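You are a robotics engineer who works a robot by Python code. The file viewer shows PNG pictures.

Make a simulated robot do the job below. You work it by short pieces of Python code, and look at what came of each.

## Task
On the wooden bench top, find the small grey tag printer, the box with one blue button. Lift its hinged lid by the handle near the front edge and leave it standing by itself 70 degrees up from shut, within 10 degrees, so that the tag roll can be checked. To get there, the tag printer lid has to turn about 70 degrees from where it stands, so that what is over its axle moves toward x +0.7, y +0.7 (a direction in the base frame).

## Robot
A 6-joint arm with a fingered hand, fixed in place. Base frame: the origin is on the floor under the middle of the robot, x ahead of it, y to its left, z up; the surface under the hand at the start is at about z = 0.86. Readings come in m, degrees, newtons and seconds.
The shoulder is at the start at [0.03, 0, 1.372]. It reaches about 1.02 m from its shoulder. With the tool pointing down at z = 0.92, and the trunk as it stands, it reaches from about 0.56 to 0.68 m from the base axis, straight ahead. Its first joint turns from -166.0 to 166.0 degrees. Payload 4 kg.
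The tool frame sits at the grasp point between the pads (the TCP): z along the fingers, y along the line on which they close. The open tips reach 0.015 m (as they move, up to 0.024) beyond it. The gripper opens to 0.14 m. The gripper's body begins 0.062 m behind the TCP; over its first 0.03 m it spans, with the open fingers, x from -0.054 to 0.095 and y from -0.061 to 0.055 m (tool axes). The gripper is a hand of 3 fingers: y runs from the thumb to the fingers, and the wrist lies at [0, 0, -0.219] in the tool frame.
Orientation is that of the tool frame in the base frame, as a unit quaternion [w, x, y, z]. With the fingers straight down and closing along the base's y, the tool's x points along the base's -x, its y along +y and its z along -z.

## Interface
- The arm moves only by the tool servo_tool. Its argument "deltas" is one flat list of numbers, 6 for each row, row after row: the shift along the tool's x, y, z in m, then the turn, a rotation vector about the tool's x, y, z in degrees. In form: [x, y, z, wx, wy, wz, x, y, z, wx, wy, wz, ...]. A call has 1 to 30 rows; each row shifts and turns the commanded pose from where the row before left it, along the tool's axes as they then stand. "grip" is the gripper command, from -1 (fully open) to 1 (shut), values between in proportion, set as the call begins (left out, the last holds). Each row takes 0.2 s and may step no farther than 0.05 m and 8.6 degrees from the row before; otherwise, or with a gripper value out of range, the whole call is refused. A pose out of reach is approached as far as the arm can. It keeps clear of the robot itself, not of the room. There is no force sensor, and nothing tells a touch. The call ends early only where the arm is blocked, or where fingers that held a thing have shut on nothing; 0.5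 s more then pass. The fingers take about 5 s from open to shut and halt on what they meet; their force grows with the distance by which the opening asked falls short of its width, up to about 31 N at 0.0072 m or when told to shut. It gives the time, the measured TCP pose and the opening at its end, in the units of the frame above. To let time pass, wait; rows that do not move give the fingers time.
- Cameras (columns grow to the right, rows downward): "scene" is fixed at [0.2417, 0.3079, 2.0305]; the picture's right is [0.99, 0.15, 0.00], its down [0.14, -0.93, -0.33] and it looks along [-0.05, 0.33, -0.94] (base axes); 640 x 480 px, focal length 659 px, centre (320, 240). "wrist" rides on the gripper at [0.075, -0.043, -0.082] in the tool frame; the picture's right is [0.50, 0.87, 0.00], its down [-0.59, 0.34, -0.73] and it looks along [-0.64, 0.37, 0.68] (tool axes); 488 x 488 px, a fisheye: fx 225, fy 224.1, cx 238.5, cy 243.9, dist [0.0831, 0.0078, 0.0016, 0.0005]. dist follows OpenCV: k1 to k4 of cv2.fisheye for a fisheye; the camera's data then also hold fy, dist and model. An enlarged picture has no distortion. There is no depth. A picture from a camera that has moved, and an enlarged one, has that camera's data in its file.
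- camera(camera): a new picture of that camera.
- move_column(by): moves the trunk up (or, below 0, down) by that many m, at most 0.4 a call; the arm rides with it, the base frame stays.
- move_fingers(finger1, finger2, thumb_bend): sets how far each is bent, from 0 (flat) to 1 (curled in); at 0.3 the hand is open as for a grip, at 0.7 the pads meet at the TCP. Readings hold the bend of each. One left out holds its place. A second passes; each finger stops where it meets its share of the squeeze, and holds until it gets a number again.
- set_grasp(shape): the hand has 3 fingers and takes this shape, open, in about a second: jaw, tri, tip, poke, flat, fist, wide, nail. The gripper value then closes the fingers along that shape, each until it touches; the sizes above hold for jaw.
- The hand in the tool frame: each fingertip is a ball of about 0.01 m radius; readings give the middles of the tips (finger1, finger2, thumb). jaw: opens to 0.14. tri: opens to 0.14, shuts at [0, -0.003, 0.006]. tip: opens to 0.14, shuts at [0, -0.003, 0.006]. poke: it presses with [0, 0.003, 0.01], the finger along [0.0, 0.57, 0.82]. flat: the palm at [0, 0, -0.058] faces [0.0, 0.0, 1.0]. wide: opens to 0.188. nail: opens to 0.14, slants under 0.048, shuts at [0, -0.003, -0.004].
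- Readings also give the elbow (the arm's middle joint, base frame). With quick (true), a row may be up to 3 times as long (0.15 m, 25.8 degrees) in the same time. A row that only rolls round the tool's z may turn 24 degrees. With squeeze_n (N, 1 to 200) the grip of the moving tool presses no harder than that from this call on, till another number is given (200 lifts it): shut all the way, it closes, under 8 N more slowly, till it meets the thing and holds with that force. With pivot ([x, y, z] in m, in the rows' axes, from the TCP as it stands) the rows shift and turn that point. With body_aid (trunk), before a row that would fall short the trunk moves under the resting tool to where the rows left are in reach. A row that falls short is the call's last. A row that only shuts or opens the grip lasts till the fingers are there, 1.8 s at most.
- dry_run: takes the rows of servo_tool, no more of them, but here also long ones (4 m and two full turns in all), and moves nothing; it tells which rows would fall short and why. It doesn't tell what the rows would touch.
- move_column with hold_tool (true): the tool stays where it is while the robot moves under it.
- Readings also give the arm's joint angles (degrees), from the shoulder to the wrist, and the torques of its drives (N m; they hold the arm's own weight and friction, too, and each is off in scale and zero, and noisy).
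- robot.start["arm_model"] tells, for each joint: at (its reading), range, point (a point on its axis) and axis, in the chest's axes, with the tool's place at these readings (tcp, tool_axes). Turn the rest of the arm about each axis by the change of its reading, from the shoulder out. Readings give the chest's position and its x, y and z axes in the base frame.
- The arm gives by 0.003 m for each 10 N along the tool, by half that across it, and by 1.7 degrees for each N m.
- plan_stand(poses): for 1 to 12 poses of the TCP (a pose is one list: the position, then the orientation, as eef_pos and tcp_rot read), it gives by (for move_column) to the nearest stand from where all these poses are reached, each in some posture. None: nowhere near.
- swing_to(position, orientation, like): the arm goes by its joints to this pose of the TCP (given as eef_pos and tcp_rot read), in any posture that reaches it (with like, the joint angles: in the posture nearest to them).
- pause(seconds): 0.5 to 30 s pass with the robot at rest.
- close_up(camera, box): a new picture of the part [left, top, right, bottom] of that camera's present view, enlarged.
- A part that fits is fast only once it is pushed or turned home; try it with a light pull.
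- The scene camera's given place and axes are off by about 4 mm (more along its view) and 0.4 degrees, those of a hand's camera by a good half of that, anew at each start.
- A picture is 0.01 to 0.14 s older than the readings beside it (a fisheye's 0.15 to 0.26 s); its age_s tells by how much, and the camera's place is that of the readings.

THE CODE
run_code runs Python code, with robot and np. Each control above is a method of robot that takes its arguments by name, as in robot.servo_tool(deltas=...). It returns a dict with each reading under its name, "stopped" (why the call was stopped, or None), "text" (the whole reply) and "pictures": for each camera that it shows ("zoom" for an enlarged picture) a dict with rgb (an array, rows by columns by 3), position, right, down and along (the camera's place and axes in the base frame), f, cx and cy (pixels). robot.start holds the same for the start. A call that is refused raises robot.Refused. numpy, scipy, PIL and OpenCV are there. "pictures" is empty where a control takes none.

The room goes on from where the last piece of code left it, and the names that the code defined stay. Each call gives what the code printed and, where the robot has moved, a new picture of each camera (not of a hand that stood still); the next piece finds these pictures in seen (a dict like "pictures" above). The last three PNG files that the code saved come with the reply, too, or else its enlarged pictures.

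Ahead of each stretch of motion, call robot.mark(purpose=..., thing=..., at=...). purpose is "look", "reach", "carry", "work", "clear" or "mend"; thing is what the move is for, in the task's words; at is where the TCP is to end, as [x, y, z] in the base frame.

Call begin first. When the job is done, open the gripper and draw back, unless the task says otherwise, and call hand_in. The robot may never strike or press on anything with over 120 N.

Request:
begin()

```text
The code runs in /workdir/runs/start0.
t: 0.0
eef_pos: [0.5688, 0.1225, 1.2134]
tcp_rot: [0.0, 0.0, 1.0, 0.0]
grip_width: 0.1399
shape: jaw
bend: [0.3, 0.3, 0.3]
fingertips: [[0.0705, 0.0403, 0.0066], [-0.0696, 0.0401, 0.0061], [-0.0002, -0.0805, 0.0056]]
joint angles: [-12.8, 35.5, 0.0, 134.3, 0.0, 90.0, -77.2]
joint torques: [-1.58, -29.11, -1.85, -5.83, 0.01, -0.1, 0.07]
elbow: [0.2349, 0.0475, 1.669]
trunk travel left (down, up): [-0.372, 0.218]
chest position: [0.0009, -0.0002, 1.3728]
chest axes: [[1.0, 0.0, -0.0003], [0.0, 1.0, -0.0001], [0.0003, 0.0001, 1.0]]
at 0 s; pictures: scene, wrist
```

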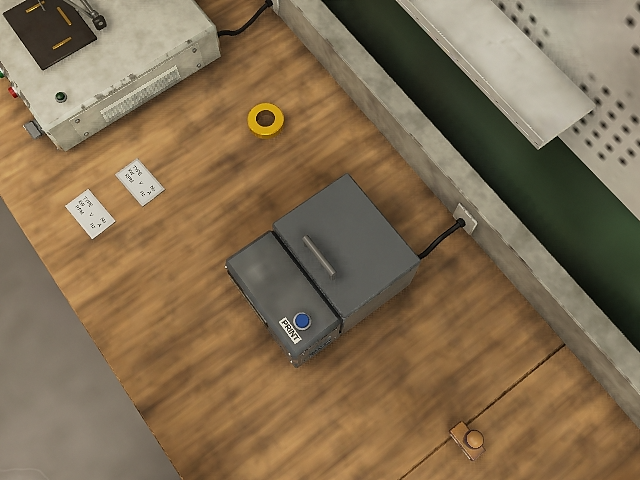

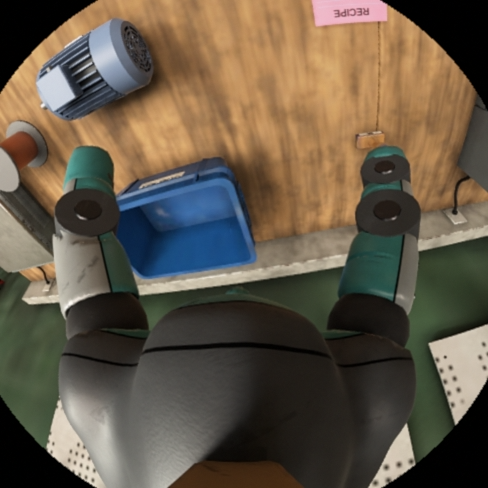

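```python
import json
s=robot.start
print(s.keys())
print(json.dumps(s['arm_model'],default=lambda x: x.tolist() if hasattr(x,'tolist') else str(x)))
for k,p in s['pictures'].items():
    print(k,{a:b for a,b in p.items() if a!='rgb'})
z1=robot.close_up(camera='scene',box=[200,160,440,380])
print(z1['text'])
z2=robot.close_up(camera='scene',box=[270,215,376,295])
for z in (z1,z2):
    print({a:(b if a!='rgb' else b.shape) for a,b in z['pictures']['zoom'].items()})
```

```text
dict_keys(['stopped', 'text', 't', 'eef_pos', 'tcp_rot', 'grip_width', 'shape', 'bend', 'fingertips', 'joint angles', 'joint torques', 'elbow', 'trunk travel left (down, up)', 'chest position', 'chest axes', 'pictures', 'arm_model'])
{"at": [-12.82, 35.55, 0.0, 134.28, -0.01, 90.0, -77.17], "range": [[-164.0, 164.0], [-52.0, 84.0], [0.0, 0.0], [28.0, 167.0], [-164.0, 164.0], [-115.0, 115.0], [-172.0, 172.0]], "point": [[0.0297, -0.0001, -0.1654], [0.0297, -0.0002, 0.0003], [0.0915, 0.0139, 0.0891], [0.2359, 0.0468, 0.2965], [0.4705, 0.1002, 0.0619], [0.568, 0.1224, 0.062], [0.568, 0.1224, -0.003]], "axis": [[0.0003, 0.0001, -1.0], [0.0, 0.0, 0.0], [0.0, 0.0, 0.0], [0.0, 0.0, 0.0], [0.9751, 0.2219, 0.0003], [-0.2219, 0.9751, 0.0], [0.0003, 0.0, -1.0]], "slides": [false, false, false, false, false, false, false], "tcp": [0.5681, 0.1224, -0.1571], "tool_axes": [[-1.0, 0.0001, -0.0003], [0.0001, 1.0, 0.0], [0.0003, 0.0, -1.0]]}
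scene {'position': array([0.2417, 0.3079, 2.0305]), 'right': array([0.989 , 0.1481, 0.    ]), 'down': array([ 0.1398, -0.9336, -0.3298]), 'along': array([-0.0489,  0.3262, -0.944 ]), 'f': 659.4, 'cx': 320.0, 'cy': 240.0, 'age_s': 0.047}
wrist {'position': array([0.4942, 0.0792, 1.2973]), 'right': array([-5.007e-01,  8.656e-01,  8.000e-04]), 'down': array([0.587 , 0.3389, 0.7352]), 'along': array([ 0.6361,  0.3687, -0.6778]), 'f': 225.0, 'cx': 238.5, 'cy': 243.9, 'fy': 224.1, 'dist': array([0.0831, 0.0078, 0.0016, 0.0005]), 'model': 'fisheye', 'age_s': 0.187}
2.18 times; it has an f, cx and cy of its own
{'position': array([0.2417, 0.3079, 2.0305]), 'right': array([0.989 , 0.1481, 0.    ]), 'down': array([ 0.1398, -0.9336, -0.3298]), 'along': array([-0.0489,  0.3262, -0.944 ]), 'f': 1438.7, 'cx': 320.0, 'cy': 174.5, 'age_s': 0.047, 'rgb': (480, 640, 3)}
{'position': array([0.2417, 0.3079, 2.0305]), 'right': array([0.989 , 0.1481, 0.    ]), 'down': array([ 0.1398, -0.9336, -0.3298]), 'along': array([-0.0489,  0.3262, -0.944 ]), 'f': 3956.4, 'cx': 302.0, 'cy': 150.0, 'age_s': 0.047, 'rgb': (480, 640, 3)}
at 0 s; pictures: 002_zoom.png, 003_zoom.png
```

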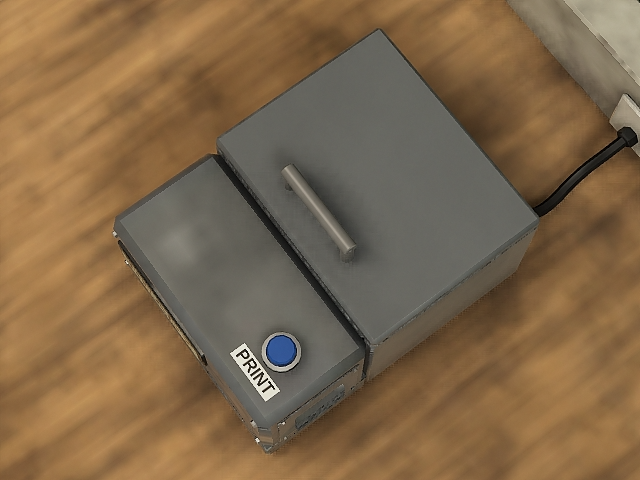

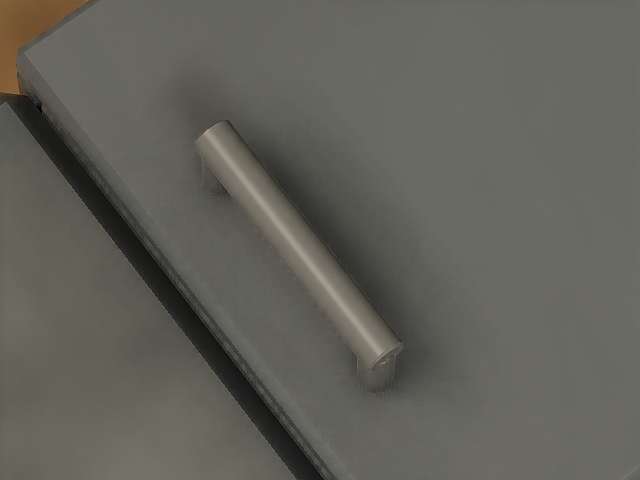

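```python
z3=robot.close_up(camera='scene',box=[330,235,437,345])
z4=robot.close_up(camera='scene',box=[262,295,368,375])
z5=robot.close_up(camera='wrist',box=[400,90,488,240])
for z in (z3,z4,z5):
    print(z['text'],{a:(b if a!='rgb' else b.shape) for a,b in z['pictures']['zoom'].items()})
```

```text
4.36 times; it has an f, cx and cy of its own {'position': array([0.2417, 0.3079, 2.0305]), 'right': array([0.989 , 0.1481, 0.    ]), 'down': array([ 0.1398, -0.9336, -0.3298]), 'along': array([-0.0489,  0.3262, -0.944 ]), 'f': 2877.4, 'cx': 42.9, 'cy': 21.8, 'age_s': 0.047, 'rgb': (480, 640, 3)}
6.00 times; it has an f, cx and cy of its own {'position': array([0.2417, 0.3079, 2.0305]), 'right': array([0.989 , 0.1481, 0.    ]), 'down': array([ 0.1398, -0.9336, -0.3298]), 'along': array([-0.0489,  0.3262, -0.944 ]), 'f': 3956.4, 'cx': 350.0, 'cy': -330.0, 'age_s': 0.047, 'rgb': (480, 640, 3)}
1.02 times; it has an f, cx and cy of its own {'position': array([0.4942, 0.0792, 1.2973]), 'right': array([-5.007e-01,  8.656e-01,  8.000e-04]), 'down': array([0.587 , 0.3389, 0.7352]), 'along': array([ 0.6361,  0.3687, -0.6778]), 'f': 229.7, 'cx': -4.8, 'cy': 492.5, 'age_s': 0.187, 'rgb': (488, 488, 3)}
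at 0 s; pictures: 004_zoom.png, 005_zoom.png, 006_zoom.png
```

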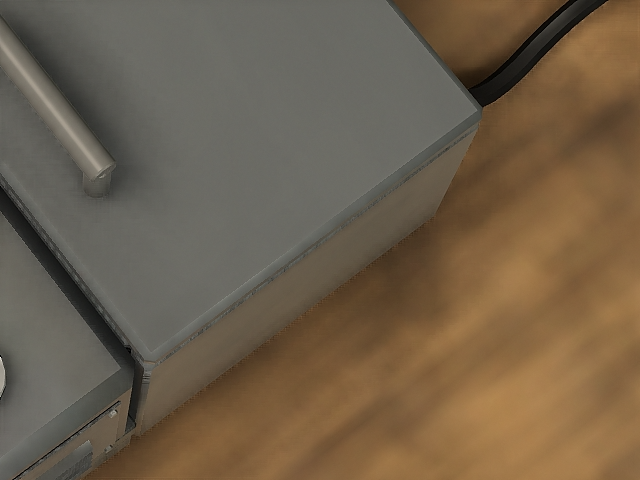

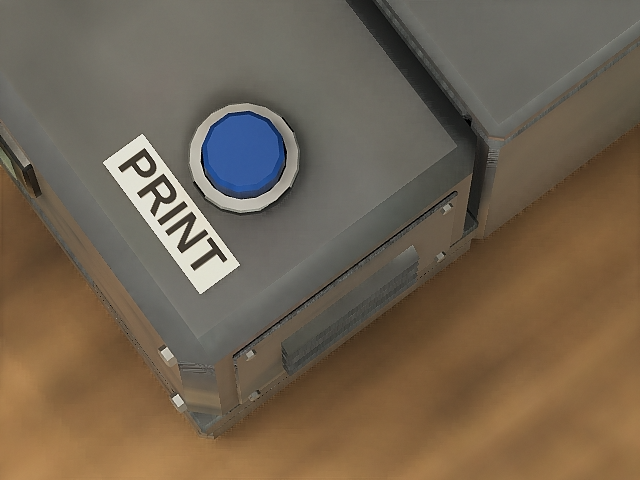

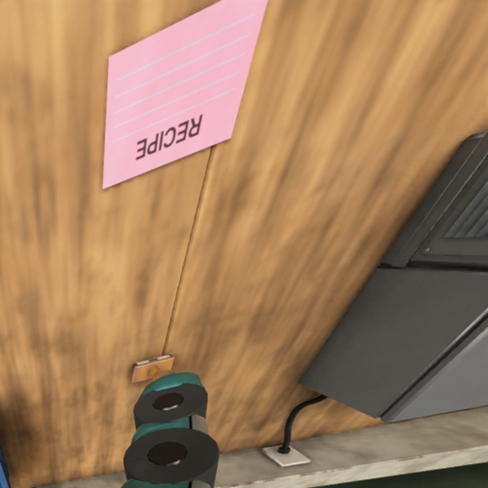

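```python
import cv2
from scipy.spatial.transform import Rotation as Rot
np.set_printoptions(precision=4,suppress=True)
def P(z): return z['pictures']['zoom']
def ray(p,u,v):
    if p.get('model')=='fisheye':
        K=np.array([[p['f'],0,p['cx']],[0,p['fy'],p['cy']],[0,0,1]])
        x,y=cv2.fisheye.undistortPoints(np.array([[[u,v]]],float),K,np.array(p['dist'],float))[0,0]
    else:
        x=(u-p['cx'])/p['f'];y=(v-p['cy'])/p['f']
    d=x*np.array(p['right'])+y*np.array(p['down'])+np.array(p['along'])
    return np.array(p['position']),d/np.linalg.norm(d)
def proj(p,X):
    X=np.atleast_2d(X)-p['position']
    c=np.stack([X@p['right'],X@p['down'],X@p['along']],1)
    if p.get('model')=='fisheye':
        r=np.hypot(c[:,0],c[:,1]);th=np.arctan2(r,c[:,2]);k=p['dist']
        td=th*(1+k[0]*th**2+k[1]*th**4+k[2]*th**6+k[3]*th**8)
        return np.stack([p['cx']+p['f']*td*c[:,0]/r,p['cy']+p['fy']*td*c[:,1]/r],1)
    return np.stack([p['cx']+p['f']*c[:,0]/c[:,2],p['cy']+p['f']*c[:,1]/c[:,2]],1)
def onz(p,u,v,z):
    o,d=ray(p,u,v);return o+d*(z-o[2])/d[2]
def tri(*rs):
    A=sum(np.eye(3)-np.outer(d,d) for o,d in rs);b=sum((np.eye(3)-np.outer(d,d))@o for o,d in rs)
    X=np.linalg.solve(A,b);return X,[round(float(np.linalg.norm(np.cross(X-o,d))),4) for o,d in rs]
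print('rear bottom',tri(ray(P(z3),433,218),ray(P(z5),298,383)))
print('rear top body',tri(ray(P(z3),478,125),ray(P(z5),380,418)))
print('rear top lid',tri(ray(P(z3),481,109),ray(P(z5),389,422)))
print('front bottom',tri(ray(P(z3),140,435),ray(P(z5),379,266)))
print(onz(P(z3),433,218,.86),onz(P(z3),140,435,.86))
for z in (.98,.99,1.0,1.01):
    c=[onz(P(z1),*uv,z) for uv in [(218,141),(380,29),(538,217),(373,343)]]
    print(z,np.array(c),[np.linalg.norm(c[i]-c[(i+1)%4]) for i in range(4)])
z6=robot.close_up(camera='wrist',box=[448,130,488,200])
print({a:(b if a!='rgb' else b.shape) for a,b in P(z6).items()})
z7=robot.close_up(camera='scene',box=[300,165,406,245])
```

```text
rear bottom (array([0.3607, 0.6524, 0.8585]), [0.0044, 0.0044])
rear top body (array([0.3595, 0.6523, 0.9894]), [0.0029, 0.0029])
rear top lid (array([0.3588, 0.6555, 0.999 ]), [0.0027, 0.0027])
front bottom (array([0.2486, 0.542 , 0.8581]), [0.0018, 0.0018])
[0.3564 0.6502 0.86  ] [0.2471 0.5407 0.86  ]
0.98 [[0.1045 0.6865 0.98  ]
 [0.2166 0.8002 0.98  ]
 [0.3574 0.6615 0.98  ]
 [0.2459 0.5456 0.98  ]] [np.float64(0.15966597945447059), np.float64(0.1977098980609279), np.float64(0.16092356508689631), np.float64(0.19960147687509625)]
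0.99 [[0.1058 0.6829 0.99  ]
 [0.2168 0.7956 0.99  ]
 [0.3563 0.6582 0.99  ]
 [0.2458 0.5433 0.99  ]] [np.float64(0.15814607484281457), np.float64(0.19582784286758256), np.float64(0.1593916891698387), np.float64(0.19770141521993112)]
1.0 [[0.1071 0.6793 1.    ]
 [0.217  0.7909 1.    ]
 [0.3552 0.6548 1.    ]
 [0.2458 0.541  1.    ]] [np.float64(0.1566261702311584), np.float64(0.19394578767423729), np.float64(0.15785981325278106), np.float64(0.19580135356476597)]
1.01 [[0.1084 0.6757 1.01  ]
 [0.2173 0.7862 1.01  ]
 [0.3541 0.6514 1.01  ]
 [0.2458 0.5388 1.01  ]] [np.float64(0.15510626561950228), np.float64(0.1920637324808919), np.float64(0.1563279373357236), np.float64(0.19390129190960093)]
{'position': array([0.4942, 0.0792, 1.2973]), 'right': array([-0.5007,  0.8656,  0.0008]), 'down': array([0.587 , 0.3389, 0.7352]), 'along': array([ 0.6361,  0.3687, -0.6778]), 'f': 873.1, 'cx': -1050.8, 'cy': 707.0, 'age_s': 0.187, 'rgb': (488, 488, 3)}
at 0 s; pictures: 007_zoom.png, 008_zoom.png
```

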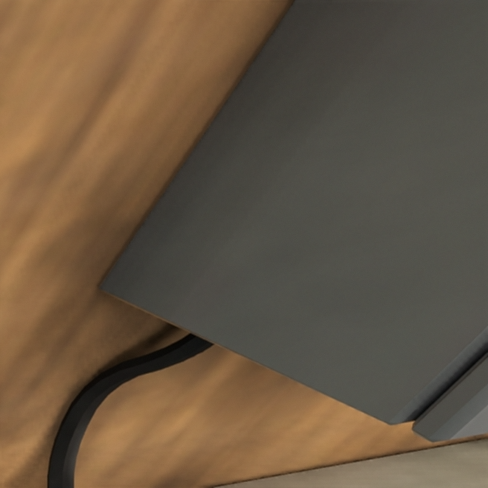

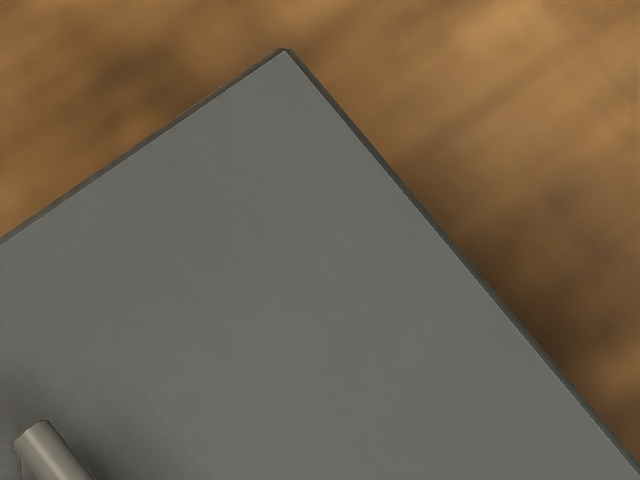

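```python
from PIL import Image
W0=robot.start['pictures']['wrist']
def Rq(q): return Rot.from_quat([q[1],q[2],q[3],q[0]]).as_matrix()
def qR(R):
    q=Rot.from_matrix(R).as_quat();return [q[3],q[0],q[1],q[2]]
p0=np.array(s['eef_pos']);R0=Rq(s['tcp_rot'])
print('tips px',proj(W0,p0+np.array(s['fingertips'])@R0.T))
def toolray(W,p,R,u,v):
    o,d=ray(W,u,v);return R.T@(o-p),R.T@d
for uv in [(87,210),(55,212),(119,212),(87,190),(87,235)]:
    o,d=toolray(W0,p0,R0,*uv)
    print('thumb',uv,o+d*(0.012-o[0])/d[0])
n1=np.array([.5,-.866,0]);r1=np.array([.866,.5,0])
for uv in [(387,167),(361,168),(411,168),(388,210),(356,212),(420,212)]:
    o,d=toolray(W0,p0,R0,*uv);X=o+d*(0.011-o@n1)/(d@n1)
    print('f1',uv,X@r1,X[2])
# handle
for z in (1.02,1.025,1.03,1.035):
    a=onz(P(z2),212,134,z);b=onz(P(z2),386,355,z);print(z,a,b,(a+b)/2,np.linalg.norm(a-b),np.degrees(np.arctan2(*(b-a)[[1,0]])))
print('post feet',onz(P(z2),376,377,1.0),onz(P(z2),220,179,1.0))
Image.fromarray(P(z2)['rgb'][300:420,320:440]).resize((840,840),Image.BICUBIC).point(lambda v:min(255,int(v*1.8))).save('a.png')
Image.fromarray(P(z2)['rgb'][100:220,160:280]).resize((840,840),Image.BICUBIC).point(lambda v:min(255,int(v*1.8))).save('b.png')
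Image.fromarray(W0['rgb']).resize((976,976),Image.BICUBIC).save('c.png')
```

```text
tips px [[383.4392 170.328 ]
 [238.4011 300.0922]
 [ 93.8951 172.6351]]
thumb (87, 210) [ 0.012  -0.0672 -0.029 ]
thumb (55, 212) [ 0.012  -0.0763 -0.0349]
thumb (119, 212) [ 0.012  -0.0569 -0.0244]
thumb (87, 190) [ 0.012  -0.0719 -0.0198]
thumb (87, 235) [ 0.012  -0.0625 -0.0389]
f1 (387, 167) 0.07803452181802006 -0.005167378551892934
f1 (361, 168) 0.06845140270252531 0.0008593285309980991
f1 (411, 168) 0.0858502733184001 -0.011307719226528179
f1 (388, 210) 0.06693342872327498 -0.027738473734657598
f1 (356, 212) 0.05633709754170671 -0.023047384931706626
f1 (420, 212) 0.07615833314899012 -0.03373293780195468
1.02 [0.1646 0.658  1.02  ] [0.22   0.6033 1.02  ] [0.1923 0.6307 1.02  ] 0.07786453800934412 -44.621558180702976
1.025 [0.1649 0.6563 1.025 ] [0.2201 0.6019 1.025 ] [0.1925 0.6291 1.025 ] 0.07747926073072295 -44.62155818070296
1.03 [0.1653 0.6545 1.03  ] [0.2202 0.6004 1.03  ] [0.1928 0.6275 1.03  ] 0.07709398345210178 -44.621558180702955
1.035 [0.1657 0.6528 1.035 ] [0.2203 0.5989 1.035 ] [0.193  0.6259 1.035 ] 0.07670870617348055 -44.621558180702976
post feet [0.2177 0.6026 1.    ] [0.1673 0.6523 1.    ]
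at 0 s; pictures: a.png, b.png, c.png
```

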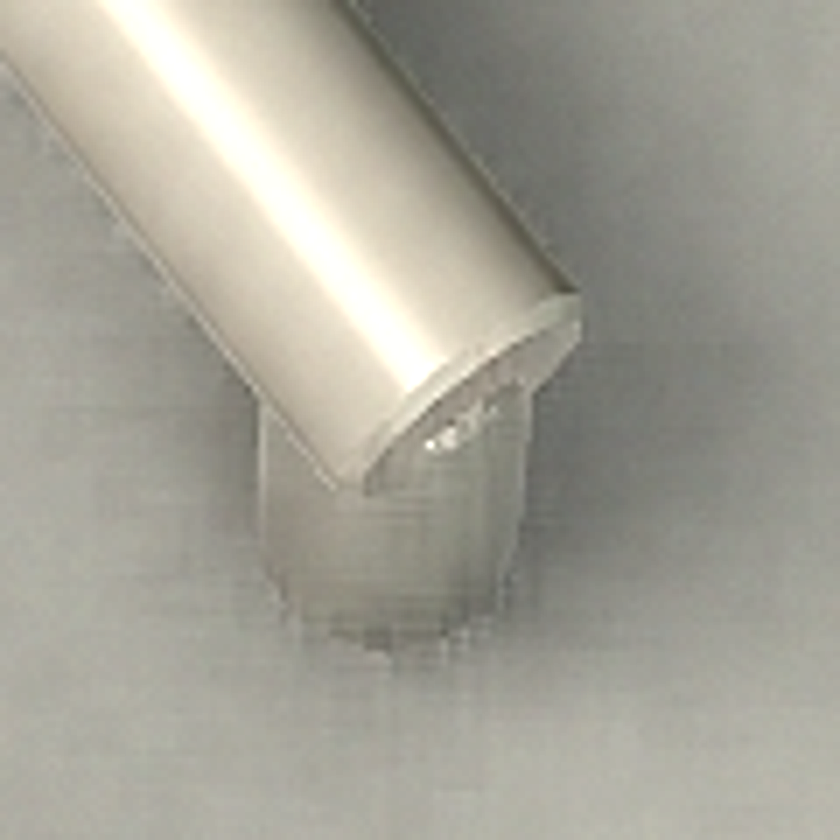

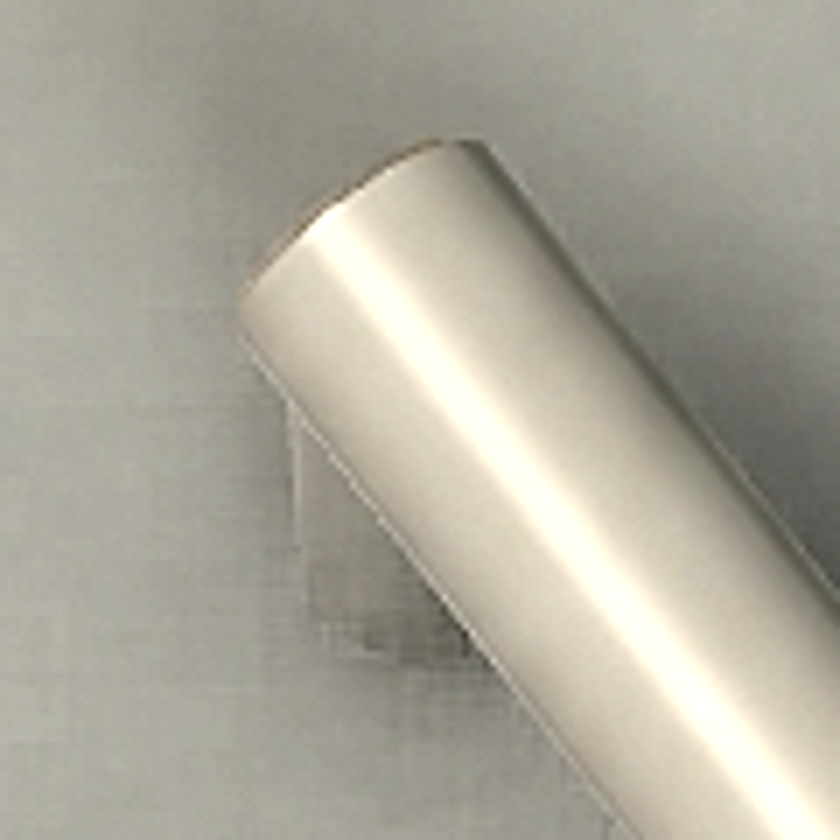

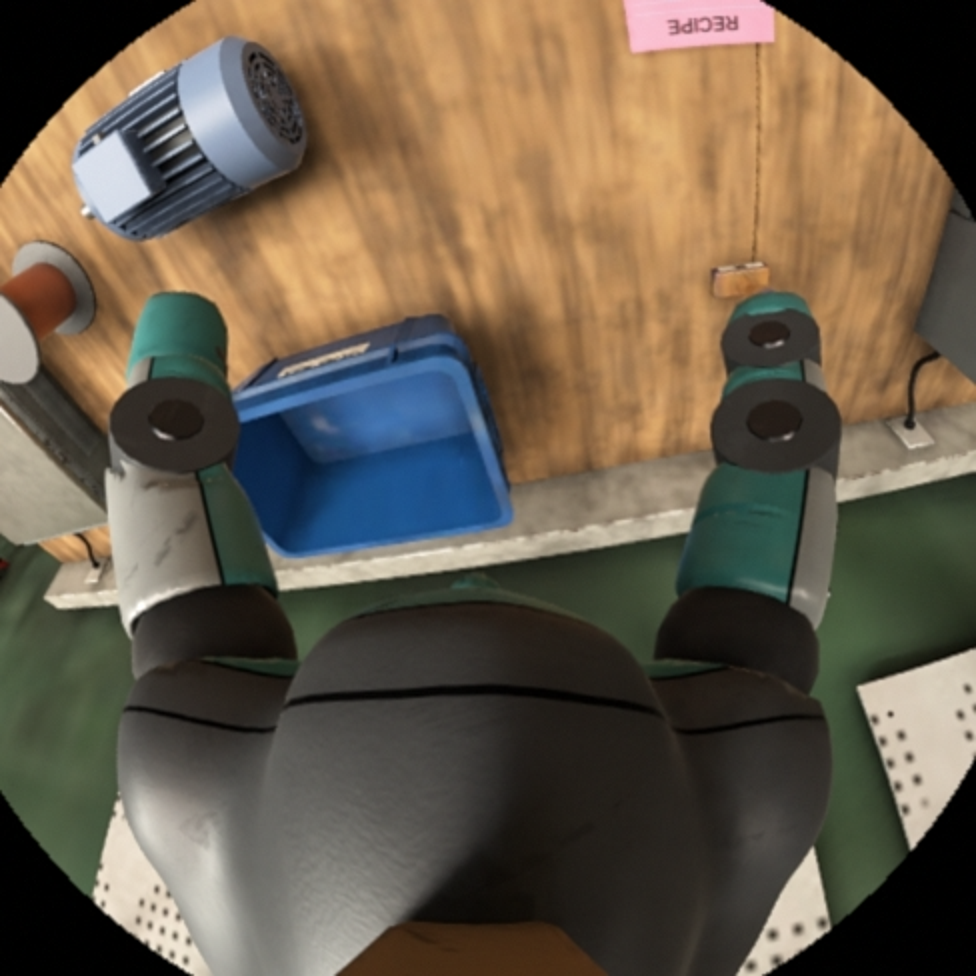

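```python
az=np.radians(45.4)
U=np.array([np.cos(az),np.sin(az),0]);Z=np.array([0,0,1.]);H=np.cross(U,Z)
B0=np.array([0.1928,0.6275,1.03]);HG=B0+0.132*U;HG[2]=0.995
def Rlid(th): return Rot.from_rotvec(-H*np.radians(th)).as_matrix()
print(Rlid(70)@Z)
def bar(th): return HG+Rlid(th)@(B0-HG)
def Rtool(tilt,psi):
    R=np.stack([-H,U,-Z],1)
    return Rlid(-tilt)@Rot.from_rotvec(U*np.radians(psi)).as_matrix()@R
print(bar(70),-Rtool(30,20)[:,2]@np.stack([U,H,Z],1))
for phi in (45,50,55,60,65):
    for psi in (0,10,20,30):
        R=Rtool(phi-70,psi);p=bar(70)-R@np.array([0,-0.005,0.002]);w=p-0.219*R[:,2]
        r=robot.plan_stand(poses=[list(p)+qR(R)])
        print(phi,psi,round(np.hypot(w[0]-.03,w[1]),3),round(w[2],3),r['text'][:150].replace('\n',' | '))
```

```text
[0.6598 0.6691 0.342 ]
[0.2769 0.7128 1.131 ] [-0.4698  0.342   0.8138]
45 0 0.844 1.329 by: None
45 10 0.828 1.326 by: None
45 20 0.812 1.317 by: None
45 30 0.796 1.302 by: None
50 0 0.827 1.337 by: None
50 10 0.812 1.334 by: None
50 20 0.797 1.324 by: None
50 30 0.781 1.309 by: None
55 0 0.811 1.343 by: None
55 10 0.795 1.34 by: None
55 20 0.78 1.33 by: None
55 30 0.766 1.315 by: None
60 0 0.794 1.348 by: None
60 10 0.778 1.344 by: None
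60 20 0.764 1.335 by: None
60 30 0.75 1.319 by: 0.0
65 0 0.776 1.351 by: None
65 10 0.761 1.347 by: None
65 20 0.747 1.337 by: 0.0
65 30 0.734 1.321 by: 0.0
at 0 s; pictures: scene, wrist
```

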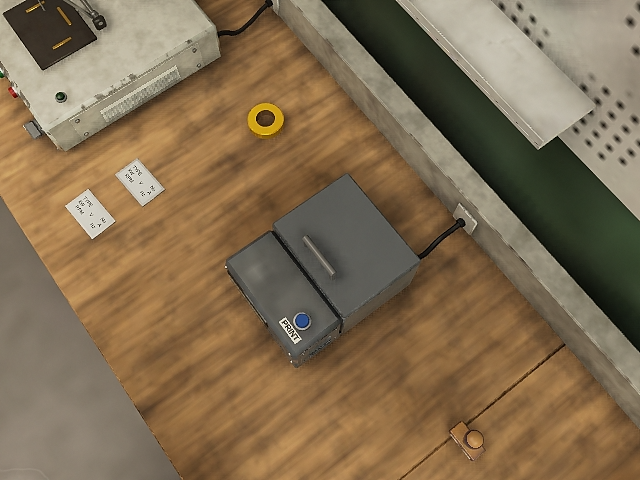

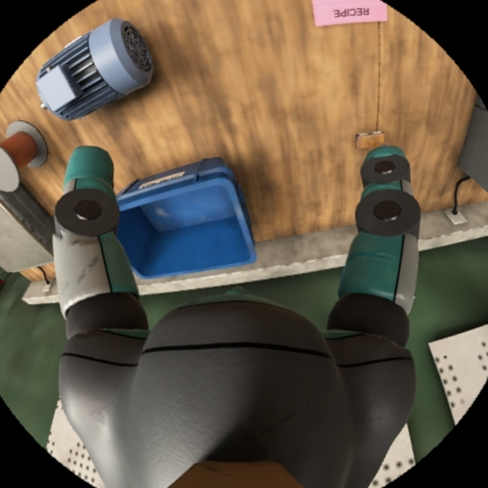

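```python
def rows_for(p,R,poses):
    out=[]
    for q,S in poses:
        out+=list(R.T@(q-p))+list(np.degrees(Rot.from_matrix(R.T@S).as_rotvec()));p,R=q,S
    return [float(x) for x in out]
OFF=np.array([0,-0.005,0.002])
def pose(th,phi,psi,off=None):
    R=Rtool(phi-th,psi);return bar(th)-R@(OFF if off is None else off),R
for phi,psi in [(60,0),(65,0),(70,0),(60,20),(55,30),(60,30),(50,40),(55,40)]:
    ps=[pose(th,30+(phi-30)*th/70,psi) for th in (0,20,40,55,60,65,70)]
    pre=(ps[0][0]-0.08*ps[0][1][:,2],ps[0][1])
    r=robot.dry_run(deltas=rows_for(p0,R0,[pre]+ps))
    w=ps[-1][0]-.219*ps[-1][1][:,2]
    print(phi,psi,round(np.hypot(w[0]-.03,w[1]),3),r['text'])
```

```text
60 0 0.794 every row is in reach
fingertips at the last pose, as now bent (base frame): [[0.257, 0.793, 1.121], [0.357, 0.695, 1.121], [0.224, 0.66, 1.141]]
65 0 0.776 every row is in reach
fingertips at the last pose, as now bent (base frame): [[0.258, 0.794, 1.124], [0.358, 0.695, 1.124], [0.224, 0.659, 1.135]]
70 0 0.759 every row is in reach
fingertips at the last pose, as now bent (base frame): [[0.258, 0.794, 1.128], [0.358, 0.696, 1.128], [0.224, 0.659, 1.128]]
60 20 0.764 every row is in reach
fingertips at the last pose, as now bent (base frame): [[0.262, 0.794, 1.144], [0.35, 0.696, 1.097], [0.223, 0.661, 1.142]]
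55 30 0.766 every row is in reach
fingertips at the last pose, as now bent (base frame): [[0.268, 0.793, 1.151], [0.342, 0.695, 1.084], [0.224, 0.662, 1.148]]
60 30 0.75 every row is in reach
fingertips at the last pose, as now bent (base frame): [[0.267, 0.792, 1.156], [0.345, 0.698, 1.087], [0.223, 0.661, 1.142]]
50 40 0.766 would fall short: row 1, 2 (row 1: joint 3 at its end (1 is at the shoulder); short by 0.085 m and 9.0 degrees; another posture of the arm reaches the last pose; with body_aid the robot looks for a place from which the rows are in reach)
fingertips at the last pose, as now bent (base frame): [[0.276, 0.793, 1.156], [0.331, 0.695, 1.072], [0.224, 0.664, 1.155]]
55 40 0.752 would fall short: row 1, 2 (row 1: joint 3 at its end (1 is at the shoulder); short by 0.085 m and 9.0 degrees; another posture of the arm reaches the last pose; with body_aid the robot looks for a place from which the rows are in reach)
fingertips at the last pose, as now bent (base frame): [[0.275, 0.791, 1.161], [0.335, 0.699, 1.074], [0.223, 0.662, 1.149]]
at 0 s; pictures: scene, wrist
```

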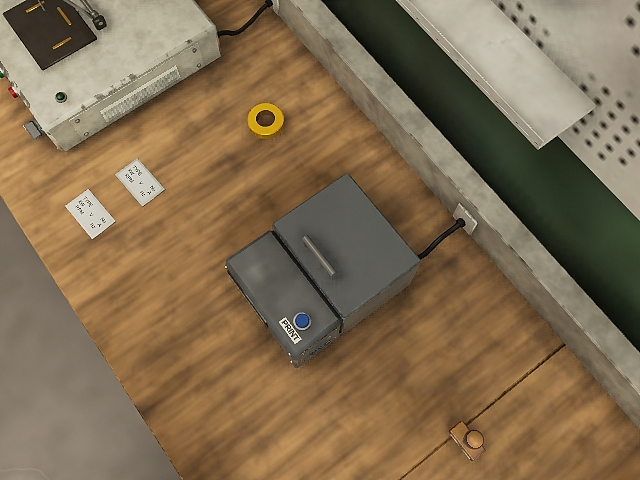

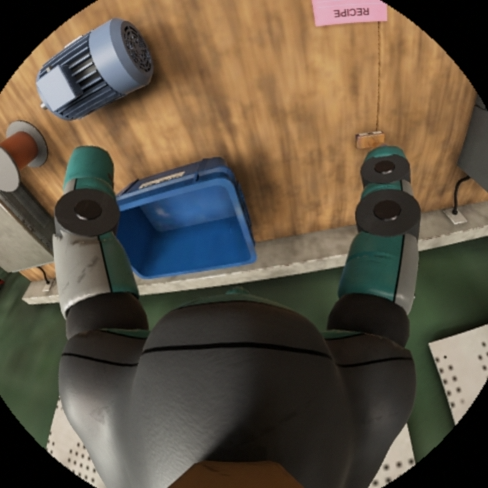

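```python
from scipy.spatial.transform import Slerp
cp,cR=p0.copy(),R0.copy()
def go(poses,**kw):
    global cp,cR,last
    last=robot.servo_tool(deltas=rows_for(cp,cR,poses),**kw)
    cp,cR=poses[-1][0].copy(),poses[-1][1].copy()
    print(last['text'],'\nstopped:',last['stopped'])
    print('err',np.array(last['eef_pos'])-cp,np.degrees(Rot.from_matrix(cR.T@Rq(last['tcp_rot'])).as_rotvec()))
    return last
def ease(n,a=0.25):
    t=(np.arange(n)+.5)/n;v=np.minimum(1,np.minimum(t,1-t)/a);c=np.cumsum(v);return c/c[-1]
PSI=8;PHI0=20
OFF=np.array([0,-0.006,0.005])
pg,Rg=pose(0,PHI0,PSI);pp=pg-0.065*Rg[:,2]
def cyl(p): return np.array([np.hypot(p[0]-.03,p[1]),np.arctan2(p[1],p[0]-.03),p[2]])
c0,c1=cyl(cp),cyl(pp);sl=Slerp([0,1],Rot.from_matrix([cR,Rg]))
path=[]
for t in ease(19):
    c=c0+(c1-c0)*np.array([t,t,t**2]);path.append((np.array([.03+c[0]*np.cos(c[1]),c[0]*np.sin(c[1]),c[2]]),sl(min(t,1)).as_matrix()))
rw=np.array(rows_for(cp,cR,path)).reshape(-1,6)
print(np.linalg.norm(rw[:,:3],axis=1).max(),np.linalg.norm(rw[:,3:],axis=1).max())
d=robot.dry_run(deltas=rows_for(cp,cR,path));print(d['text'])
if d['text'].startswith('every'):
    robot.mark(purpose='reach',thing='handle of the tag printer lid',at=[float(x) for x in pg])
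    r1=go(path,grip=1-2*0.04/0.14)
```

```text
0.0488667054269896 3.365607833865564
every row is in reach
fingertips at the last pose, as now bent (base frame): [[0.162, 0.683, 1.116], [0.265, 0.59, 1.097], [0.135, 0.556, 1.065]]
t: 4.2
eef_pos: [0.1863, 0.6066, 1.1]
tcp_rot: [0.002, 0.36, 0.914, 0.185]
grip_width: 0.0404
shape: jaw
bend: [0.59, 0.59, 0.58]
fingertips: [[0.0265, 0.0151, 0.0052], [-0.0262, 0.0146, 0.0052], [0.0, -0.0302, 0.0047]]
joint angles: [-76.5, 51.5, 0.0, 151.1, -3.4, 69.0, 30.1]
joint torques: [-1.67, -32.01, -1.59, -4.64, 0.08, -0.46, 0.08]
elbow: [0.0986, 0.2804, 1.5971]
joints allow a turn about the tool's z of: [140.0, -200.0]
trunk travel left (down, up): [-0.372, 0.218]
chest position: [0.0007, 0.0, 1.3728]
chest axes: [[1.0, 0.0, -0.0001], [0.0, 1.0, -0.0003], [0.0001, 0.0003, 1.0]] 
stopped: None
err [-0.0007 -0.0012  0.0028] [ 0.1568 -0.0036 -0.1809]
at 4 s; pictures: scene, wrist
```

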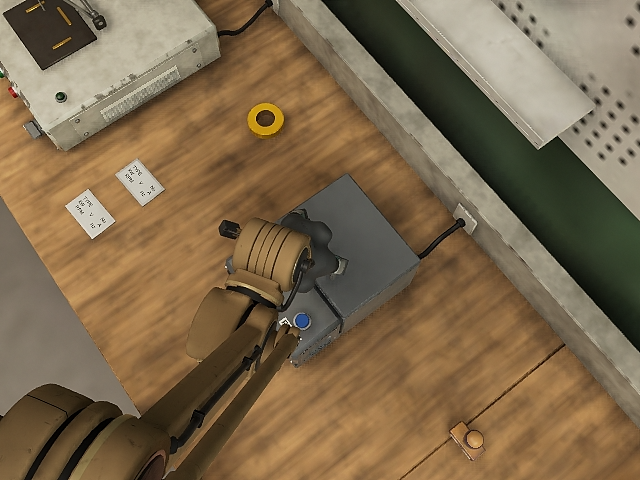

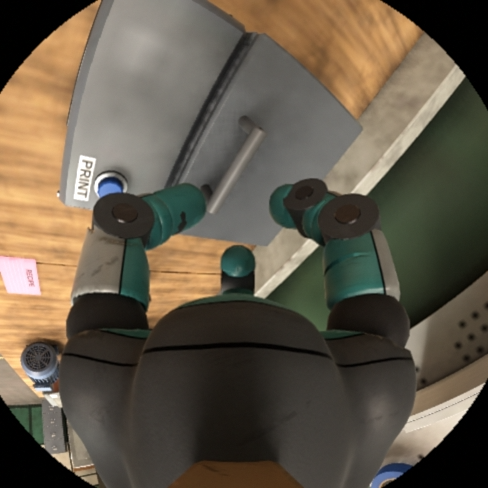

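```python
W1=seen['wrist'];p1=np.array(r1['eef_pos']);R1=Rq(r1['tcp_rot'])
print({a:b for a,b in W1.items() if a!='rgb'})
o,d=toolray(W1,p1,R1,123,214);print('thumb joint',o+d*(0.012-o[0])/d[0])
for uv in [(306,193),(347,214)]:
    o,d=toolray(W1,p1,R1,*uv);X=o+d*(0.011-o@n1)/(d@n1) if False else o+d*(0.011-o@np.array([.5,-.866,0]))/(d@np.array([.5,-.866,0]))
    print('f1',uv,X@np.array([.866,.5,0]),X[2])
w1=robot.close_up(camera='wrist',box=[175,105,295,225])
w2=robot.close_up(camera='wrist',box=[140,15,380,255])
for z in (w1,w2): print({a:(b if a!='rgb' else b.shape) for a,b in P(z).items()})
print(proj(P(w1),[B0-.0385*H,B0+.0385*H,B0-.035*H-.03*Z,B0+.035*H-.03*Z]))
print(proj(P(w2),[[0.1071,0.6793,1.],[0.217,0.7909,1.],[0.3552,0.6548,1.]]))
Image.fromarray(P(w1)['rgb']).resize((976,976),Image.BICUBIC).save('a.png')
Image.fromarray(P(w2)['rgb']).resize((976,976),Image.BICUBIC).save('b.png')
```

```text
{'position': array([0.094 , 0.5987, 1.1722]), 'right': array([0.1982, 0.9128, 0.3571]), 'down': array([ 0.5567, -0.4048,  0.7254]), 'along': array([ 0.8067,  0.055 , -0.5884]), 'f': 225.0, 'cx': 238.5, 'cy': 243.9, 'fy': 224.1, 'dist': array([0.0831, 0.0078, 0.0016, 0.0005]), 'model': 'fisheye', 'age_s': 0.187}
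thumb joint [ 0.012  -0.0531 -0.0256]
f1 (306, 193) 0.04023160985485913 -0.0029188567979410995
f1 (347, 214) 0.05153505372434966 -0.023417128077389
{'position': array([0.094 , 0.5987, 1.1722]), 'right': array([0.1982, 0.9128, 0.3571]), 'down': array([ 0.5567, -0.4048,  0.7254]), 'along': array([ 0.8067,  0.055 , -0.5884]), 'f': 791.2, 'cx': 258.3, 'cy': 554.6, 'age_s': 0.187, 'rgb': (488, 488, 3)}
{'position': array([0.094 , 0.5987, 1.1722]), 'right': array([0.1982, 0.9128, 0.3571]), 'down': array([ 0.5567, -0.4048,  0.7254]), 'along': array([ 0.8067,  0.055 , -0.5884]), 'f': 296.2, 'cx': 192.3, 'cy': 471.4, 'age_s': 0.187, 'rgb': (488, 488, 3)}
[[336.8753  83.0903]
 [155.3361 411.3341]
 [267.3355  45.7035]
 [128.1827 327.6901]]
[[229.6689  88.8157]
 [386.3729 283.0567]
 [231.2947 469.3197]]
at 4 s; pictures: a.png, b.png
```

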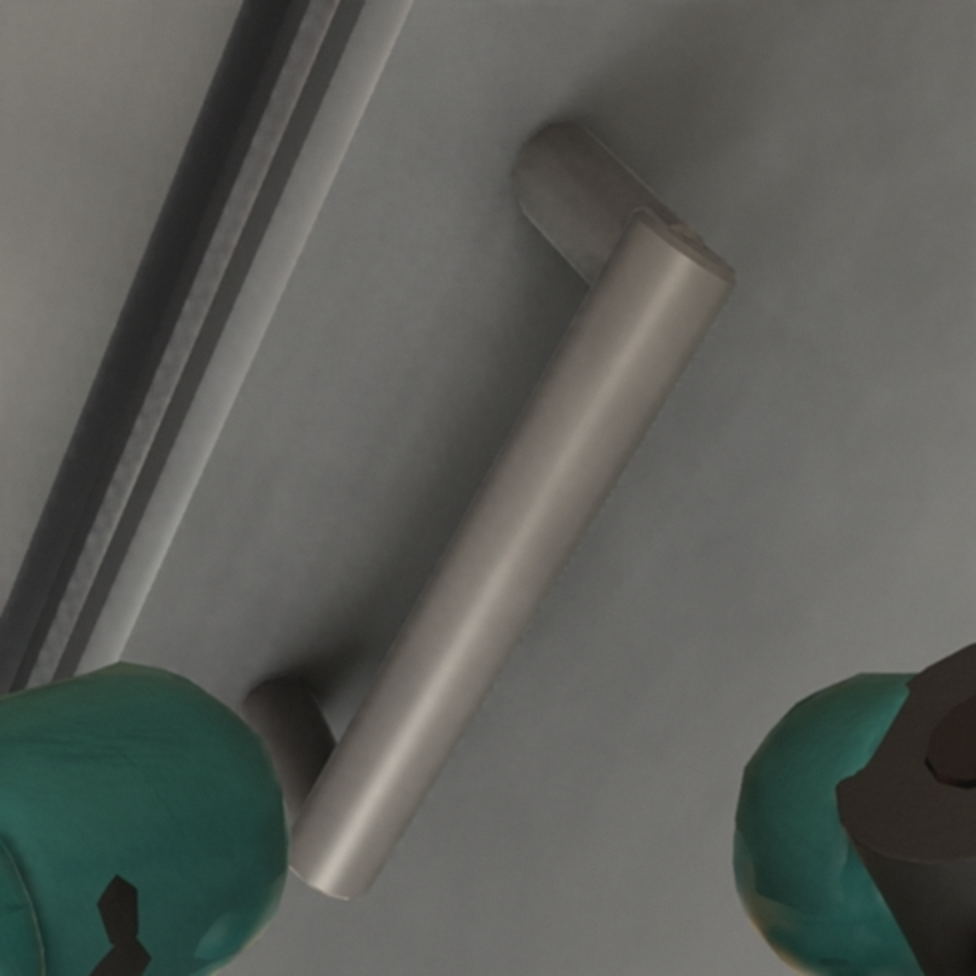

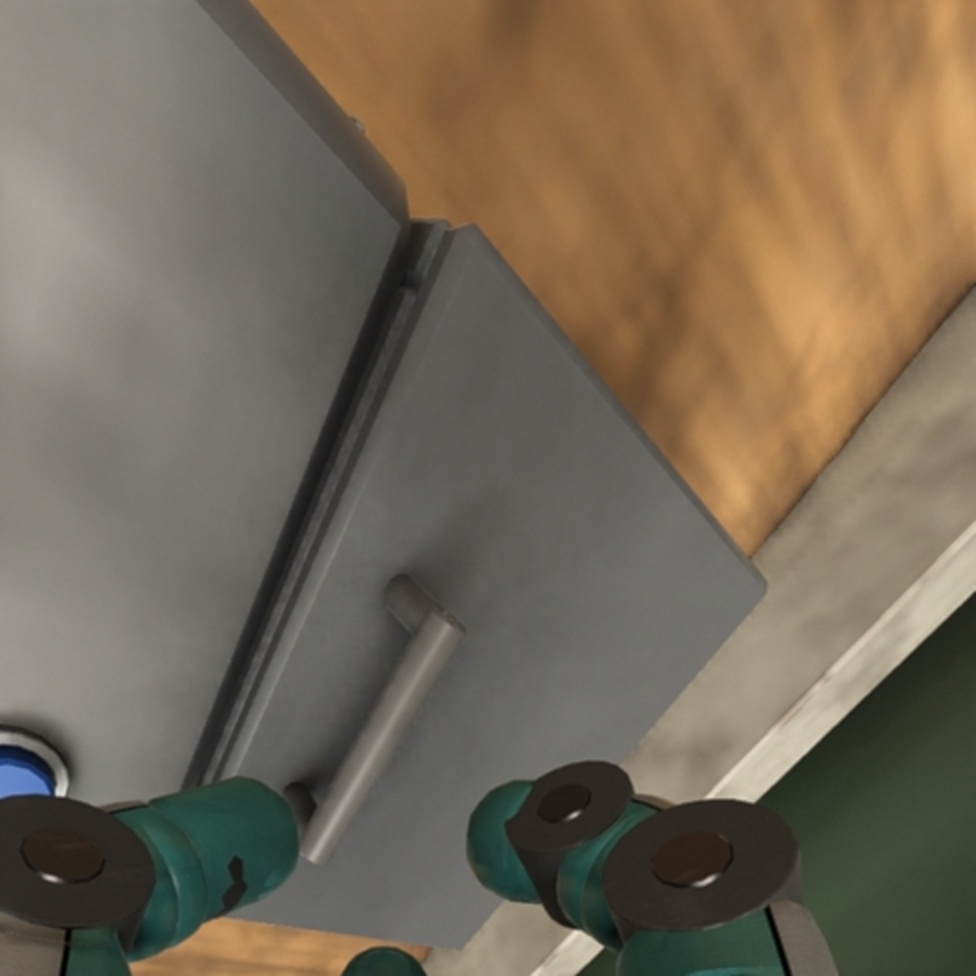

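```python
pts={
'barL':(ray(P(z2),212,132),ray(P(w1),688/2,243/2)),
'barR':(ray(P(z2),387,357),ray(P(w1),331/2,875/2)),
'footL':(ray(P(z2),221,177),ray(P(w1),561/2,174/2)),
'footR':(ray(P(z2),376,374),ray(P(w1),280/2,712/2)),
'FL':(ray(P(z1),217,141),ray(P(w2),472/2,225/2)),
'RL':(ray(P(z7),285,48),ray(P(w2),767/2,587/2)),
'RR':(ray(P(z3),482,109),ray(P(w2),461/2,948/2)),
}
T={}
for k,v in pts.items():
    X,e=tri(*v);T[k]=X;print(k,X,e,'UH',round(X@U,4),round(X@H,4))
    o,d=v[1];Y=o+d*((X-o)@d);print('     wrist ray',Y,round(Y@U,4),round(Y@H,4))
print(B0@U,B0@H)
```

```text
barL [0.1662 0.6507 1.0417] [0.0003, 0.0003] UH 0.58 -0.3386
     wrist ray [0.1662 0.6505 1.0416] 0.5798 -0.3384
barR [0.221  0.5989 1.0378] [0.0013, 0.0013] UH 0.5816 -0.2631
     wrist ray [0.2214 0.6001 1.0382] 0.5828 -0.2637
footL [0.1686 0.6478 1.0165] [0.0004, 0.0004] UH 0.5796 -0.3348
     wrist ray [0.1686 0.6481 1.0167] 0.5799 -0.335
footR [0.2182 0.6015 1.0108] [0.0012, 0.0012] UH 0.5815 -0.267
     wrist ray [0.2186 0.6026 1.0111] 0.5826 -0.2675
FL [0.1103 0.6686 1.0279] [0.0005, 0.0005] UH 0.5535 -0.391
     wrist ray [0.1105 0.6682 1.0277] 0.5533 -0.3905
RL [0.218  0.7859 1.0072] [0.0024, 0.0024] UH 0.7126 -0.3966
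     wrist ray [0.2195 0.7841 1.0063] 0.7124 -0.3943
RR [0.3559 0.6521 1.0046] [0.0005, 0.0005] UH 0.7142 -0.2044
     wrist ray [0.3559 0.6516 1.0045] 0.7139 -0.2041
0.5821714524768176 -0.30332241908740026
at 4 s; pictures: none, as the robot has not moved
```

```python
from scipy.optimize import least_squares
def model(x):
    zl,hb,dx,dy=x[:4];M={}
    for k,(rs,rw_) in pts.items():
        z=zl+(hb if k.startswith('bar') else 0 if k.startswith('foot') else -0.002)
        o,d=rs;M[k]=o+d*(z-o[2])/d[2]+np.array([dx,dy,0])
    return M
def res(x):
    M=model(x);Q=Rot.from_rotvec(x[4:7]).as_matrix();r=[]
    for k,(rs,(o,d)) in pts.items():
        v=M[k]-o;v/=np.linalg.norm(v);r+=list((v-Q@d)/(0.004 if k.startswith('foot') else 0.002))
    return r+list(x[4:7]/np.radians(.25))
f=least_squares(res,[1,.03,0,0,0,0,0]);print(f.x,f.cost,np.sqrt(np.diag(np.linalg.inv(f.jac.T@f.jac))))
M=model(f.x)
for k,X in M.items():print(k,X,round(X@U,4),round(X@H,4))
print(np.array(f.fun[:-3]).reshape(-1,3))
for a,b in (('barL','barR'),('RL','RR'),('FL','RL')):
    v=M[b]-M[a];print(a,b,np.degrees(np.arctan2(v[1],v[0])),np.linalg.norm(v))
```

```text
[ 1.0039  0.0281  0.0073  0.0016  0.0021 -0.0049  0.0052] 9.746991115684432 [0.0012 0.0008 0.0006 0.0007 0.0032 0.0035 0.0023]
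barL [0.1727 0.656  1.032 ] 0.5884 -0.3377
barR [0.2279 0.6009 1.032 ] 0.5879 -0.2597
footL [0.175  0.6532 1.0039] 0.588 -0.334
footR [0.225  0.604  1.0039] 0.588 -0.2639
FL [0.1139 0.6801 1.0019] 0.5642 -0.3964
RL [0.2237 0.7921 1.0019] 0.7211 -0.3969
RR [0.3636 0.6551 1.0019] 0.7217 -0.2011
[[ 0.7921  1.9425  1.2317]
 [-0.9161 -0.679  -0.8884]
 [-0.5809  0.224  -0.2081]
 [-0.3513  0.1255 -0.2701]
 [ 0.2854 -2.2959 -1.0713]
 [ 0.0203  0.5692  0.6605]
 [ 0.278   0.4551  0.5895]]
barL barR -44.95809067467934 0.07799142040400266
RL RR -44.4146916246015 0.19576155910355278
FL RL 45.56131450922788 0.1568529493094288
at 4 s; pictures: none, as the robot has not moved
```

```python
w3=robot.close_up(camera='wrist',box=[140,130,340,300])
p=P(w3);im=np.array(Image.fromarray(p['rgb']).resize((976,976),Image.BICUBIC))
def ball(im,p,X,r,k=2,col=(255,0,0)):
    v=X-p['position'];L=np.linalg.norm(v);v/=L;e1=np.cross(v,[0,0,1.]);e1/=np.linalg.norm(e1);e2=np.cross(v,e1)
    a=np.linspace(0,2*np.pi,60);rr=r/np.sqrt(1-(r/L)**2)
    px=proj(p,X+rr*(np.outer(np.cos(a),e1)+np.outer(np.sin(a),e2)))*k
    cv2.polylines(im,[px.round().astype(np.int32)],True,col,1)
for t in r1['fingertips']: ball(im,p,p1+R1@np.array(t),0.01)
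Image.fromarray(im).save('a.png')
```

```text
at 4 s; pictures: a.png
```

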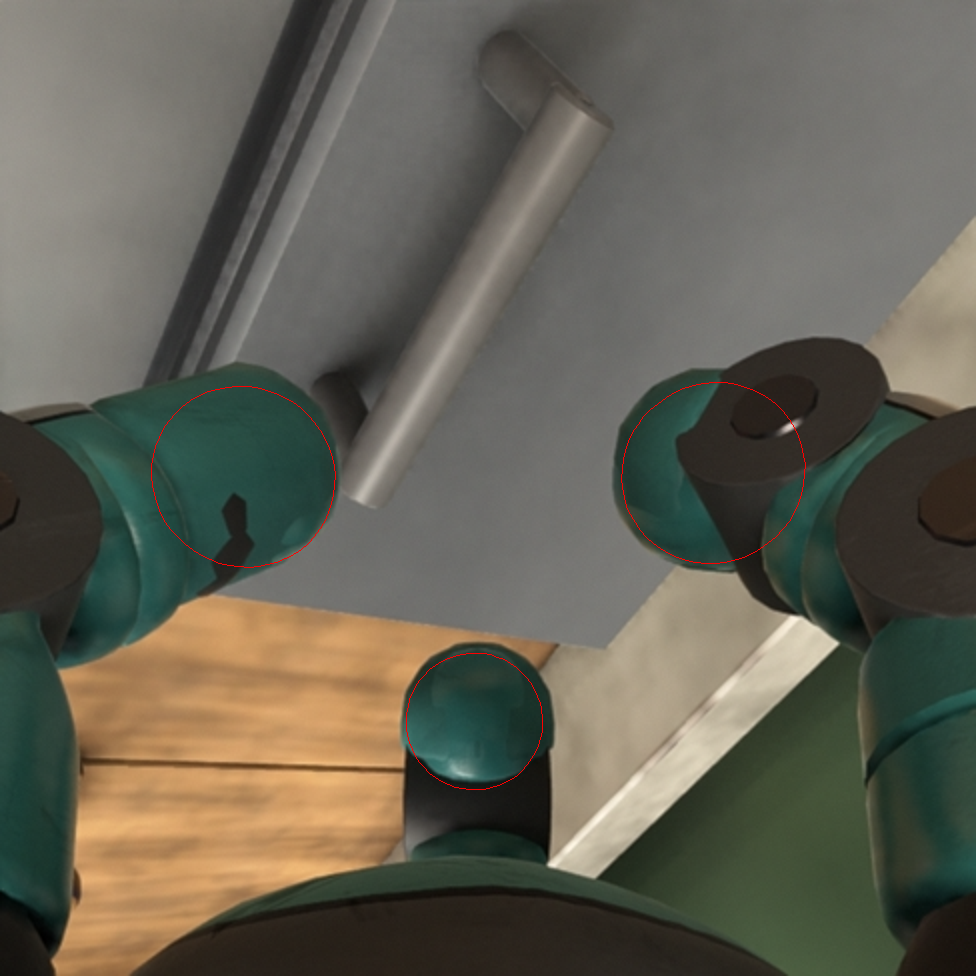

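```python
B0=(M['barL']+M['barR'])/2;HG=B0+0.1325*U;HG[2]=0.998
print(B0,HG)
cp,cR=p1.copy(),R1.copy()
PSI=15;PHI0=21;PHI1=55;OFF=np.array([0,-0.0055,0.0012])
pg,Rg=pose(0,PHI0,PSI)
b0=cR.T@(B0-cp);print('bar in tool now',b0)
sl=Slerp([0,1],Rot.from_matrix([cR,Rg]));path=[]
for t in ease(8,0.35):
    k=min(1,t/0.7);k=k*k*(3-2*k);R=sl(k).as_matrix()
    b=np.array([b0[0]*(1-k),b0[1]*(1-k)+k*(-0.007+0.0015*max(0,(t-.8)/.2)),b0[2]+(OFF[2]-b0[2])*t])
    path.append((B0-R@b,R))
arc=[pose(th,PHI0+(PHI1-PHI0)*th/69,PSI) for th in (10,20,30,40,50,60,65,69)]
w=arc[-1][0]-.219*arc[-1][1][:,2];print('r end',np.hypot(w[0]-.03,w[1]),w[2])
d=robot.dry_run(deltas=rows_for(cp,cR,path+arc));print(d['text'])
if d['text'].startswith('every'):
    robot.mark(purpose='reach',thing='handle of the tag printer lid',at=[float(x) for x in pg])
    r2=go(path)
    w4=robot.close_up(camera='wrist',box=[130,90,350,310]);p=P(w4)
    im=np.array(Image.fromarray(p['rgb']).resize((976,976),Image.BICUBIC))
    for k in ('barL','barR','footL','footR'): ball(im,p,M[k],0.0055)
    Image.fromarray(im).save('a.png')
```

```text
[0.2003 0.6285 1.032 ] [0.2933 0.7228 0.998 ]
bar in tool now [-0.0047  0.0008  0.0726]
r end 0.7859360612492999 1.338928448209173
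every row is in reach
fingertips at the last pose, as now bent (base frame): [[0.279, 0.745, 1.131], [0.312, 0.708, 1.118], [0.265, 0.695, 1.135]]
t: 6.3
eef_pos: [0.2045, 0.6324, 1.0327]
tcp_rot: [-0.051, 0.349, 0.91, 0.216]
grip_width: 0.0404
shape: jaw
bend: [0.59, 0.59, 0.58]
fingertips: [[0.0265, 0.0151, 0.0052], [-0.0262, 0.0146, 0.0052], [0.0, -0.0302, 0.0047]]
joint angles: [-73.4, 62.9, 0.0, 155.7, 4.2, 64.7, 24.5]
joint torques: [-1.96, -35.85, -1.87, -4.35, 0.15, -0.5, 0.15]
elbow: [0.1226, 0.3115, 1.535]
joints allow a turn about the tool's z of: [140.0, -190.0]
trunk travel left (down, up): [-0.372, 0.218]
chest position: [0.0007, 0.0, 1.3728]
chest axes: [[1.0, 0.0, -0.0001], [0.0, 1.0, -0.0003], [0.0001, 0.0003, 1.0]] 
stopped: None
err [ 0.0007  0.0008 -0.0023] [-0.0118  0.0691  0.1723]
at 6 s; pictures: scene, wrist, a.png
```

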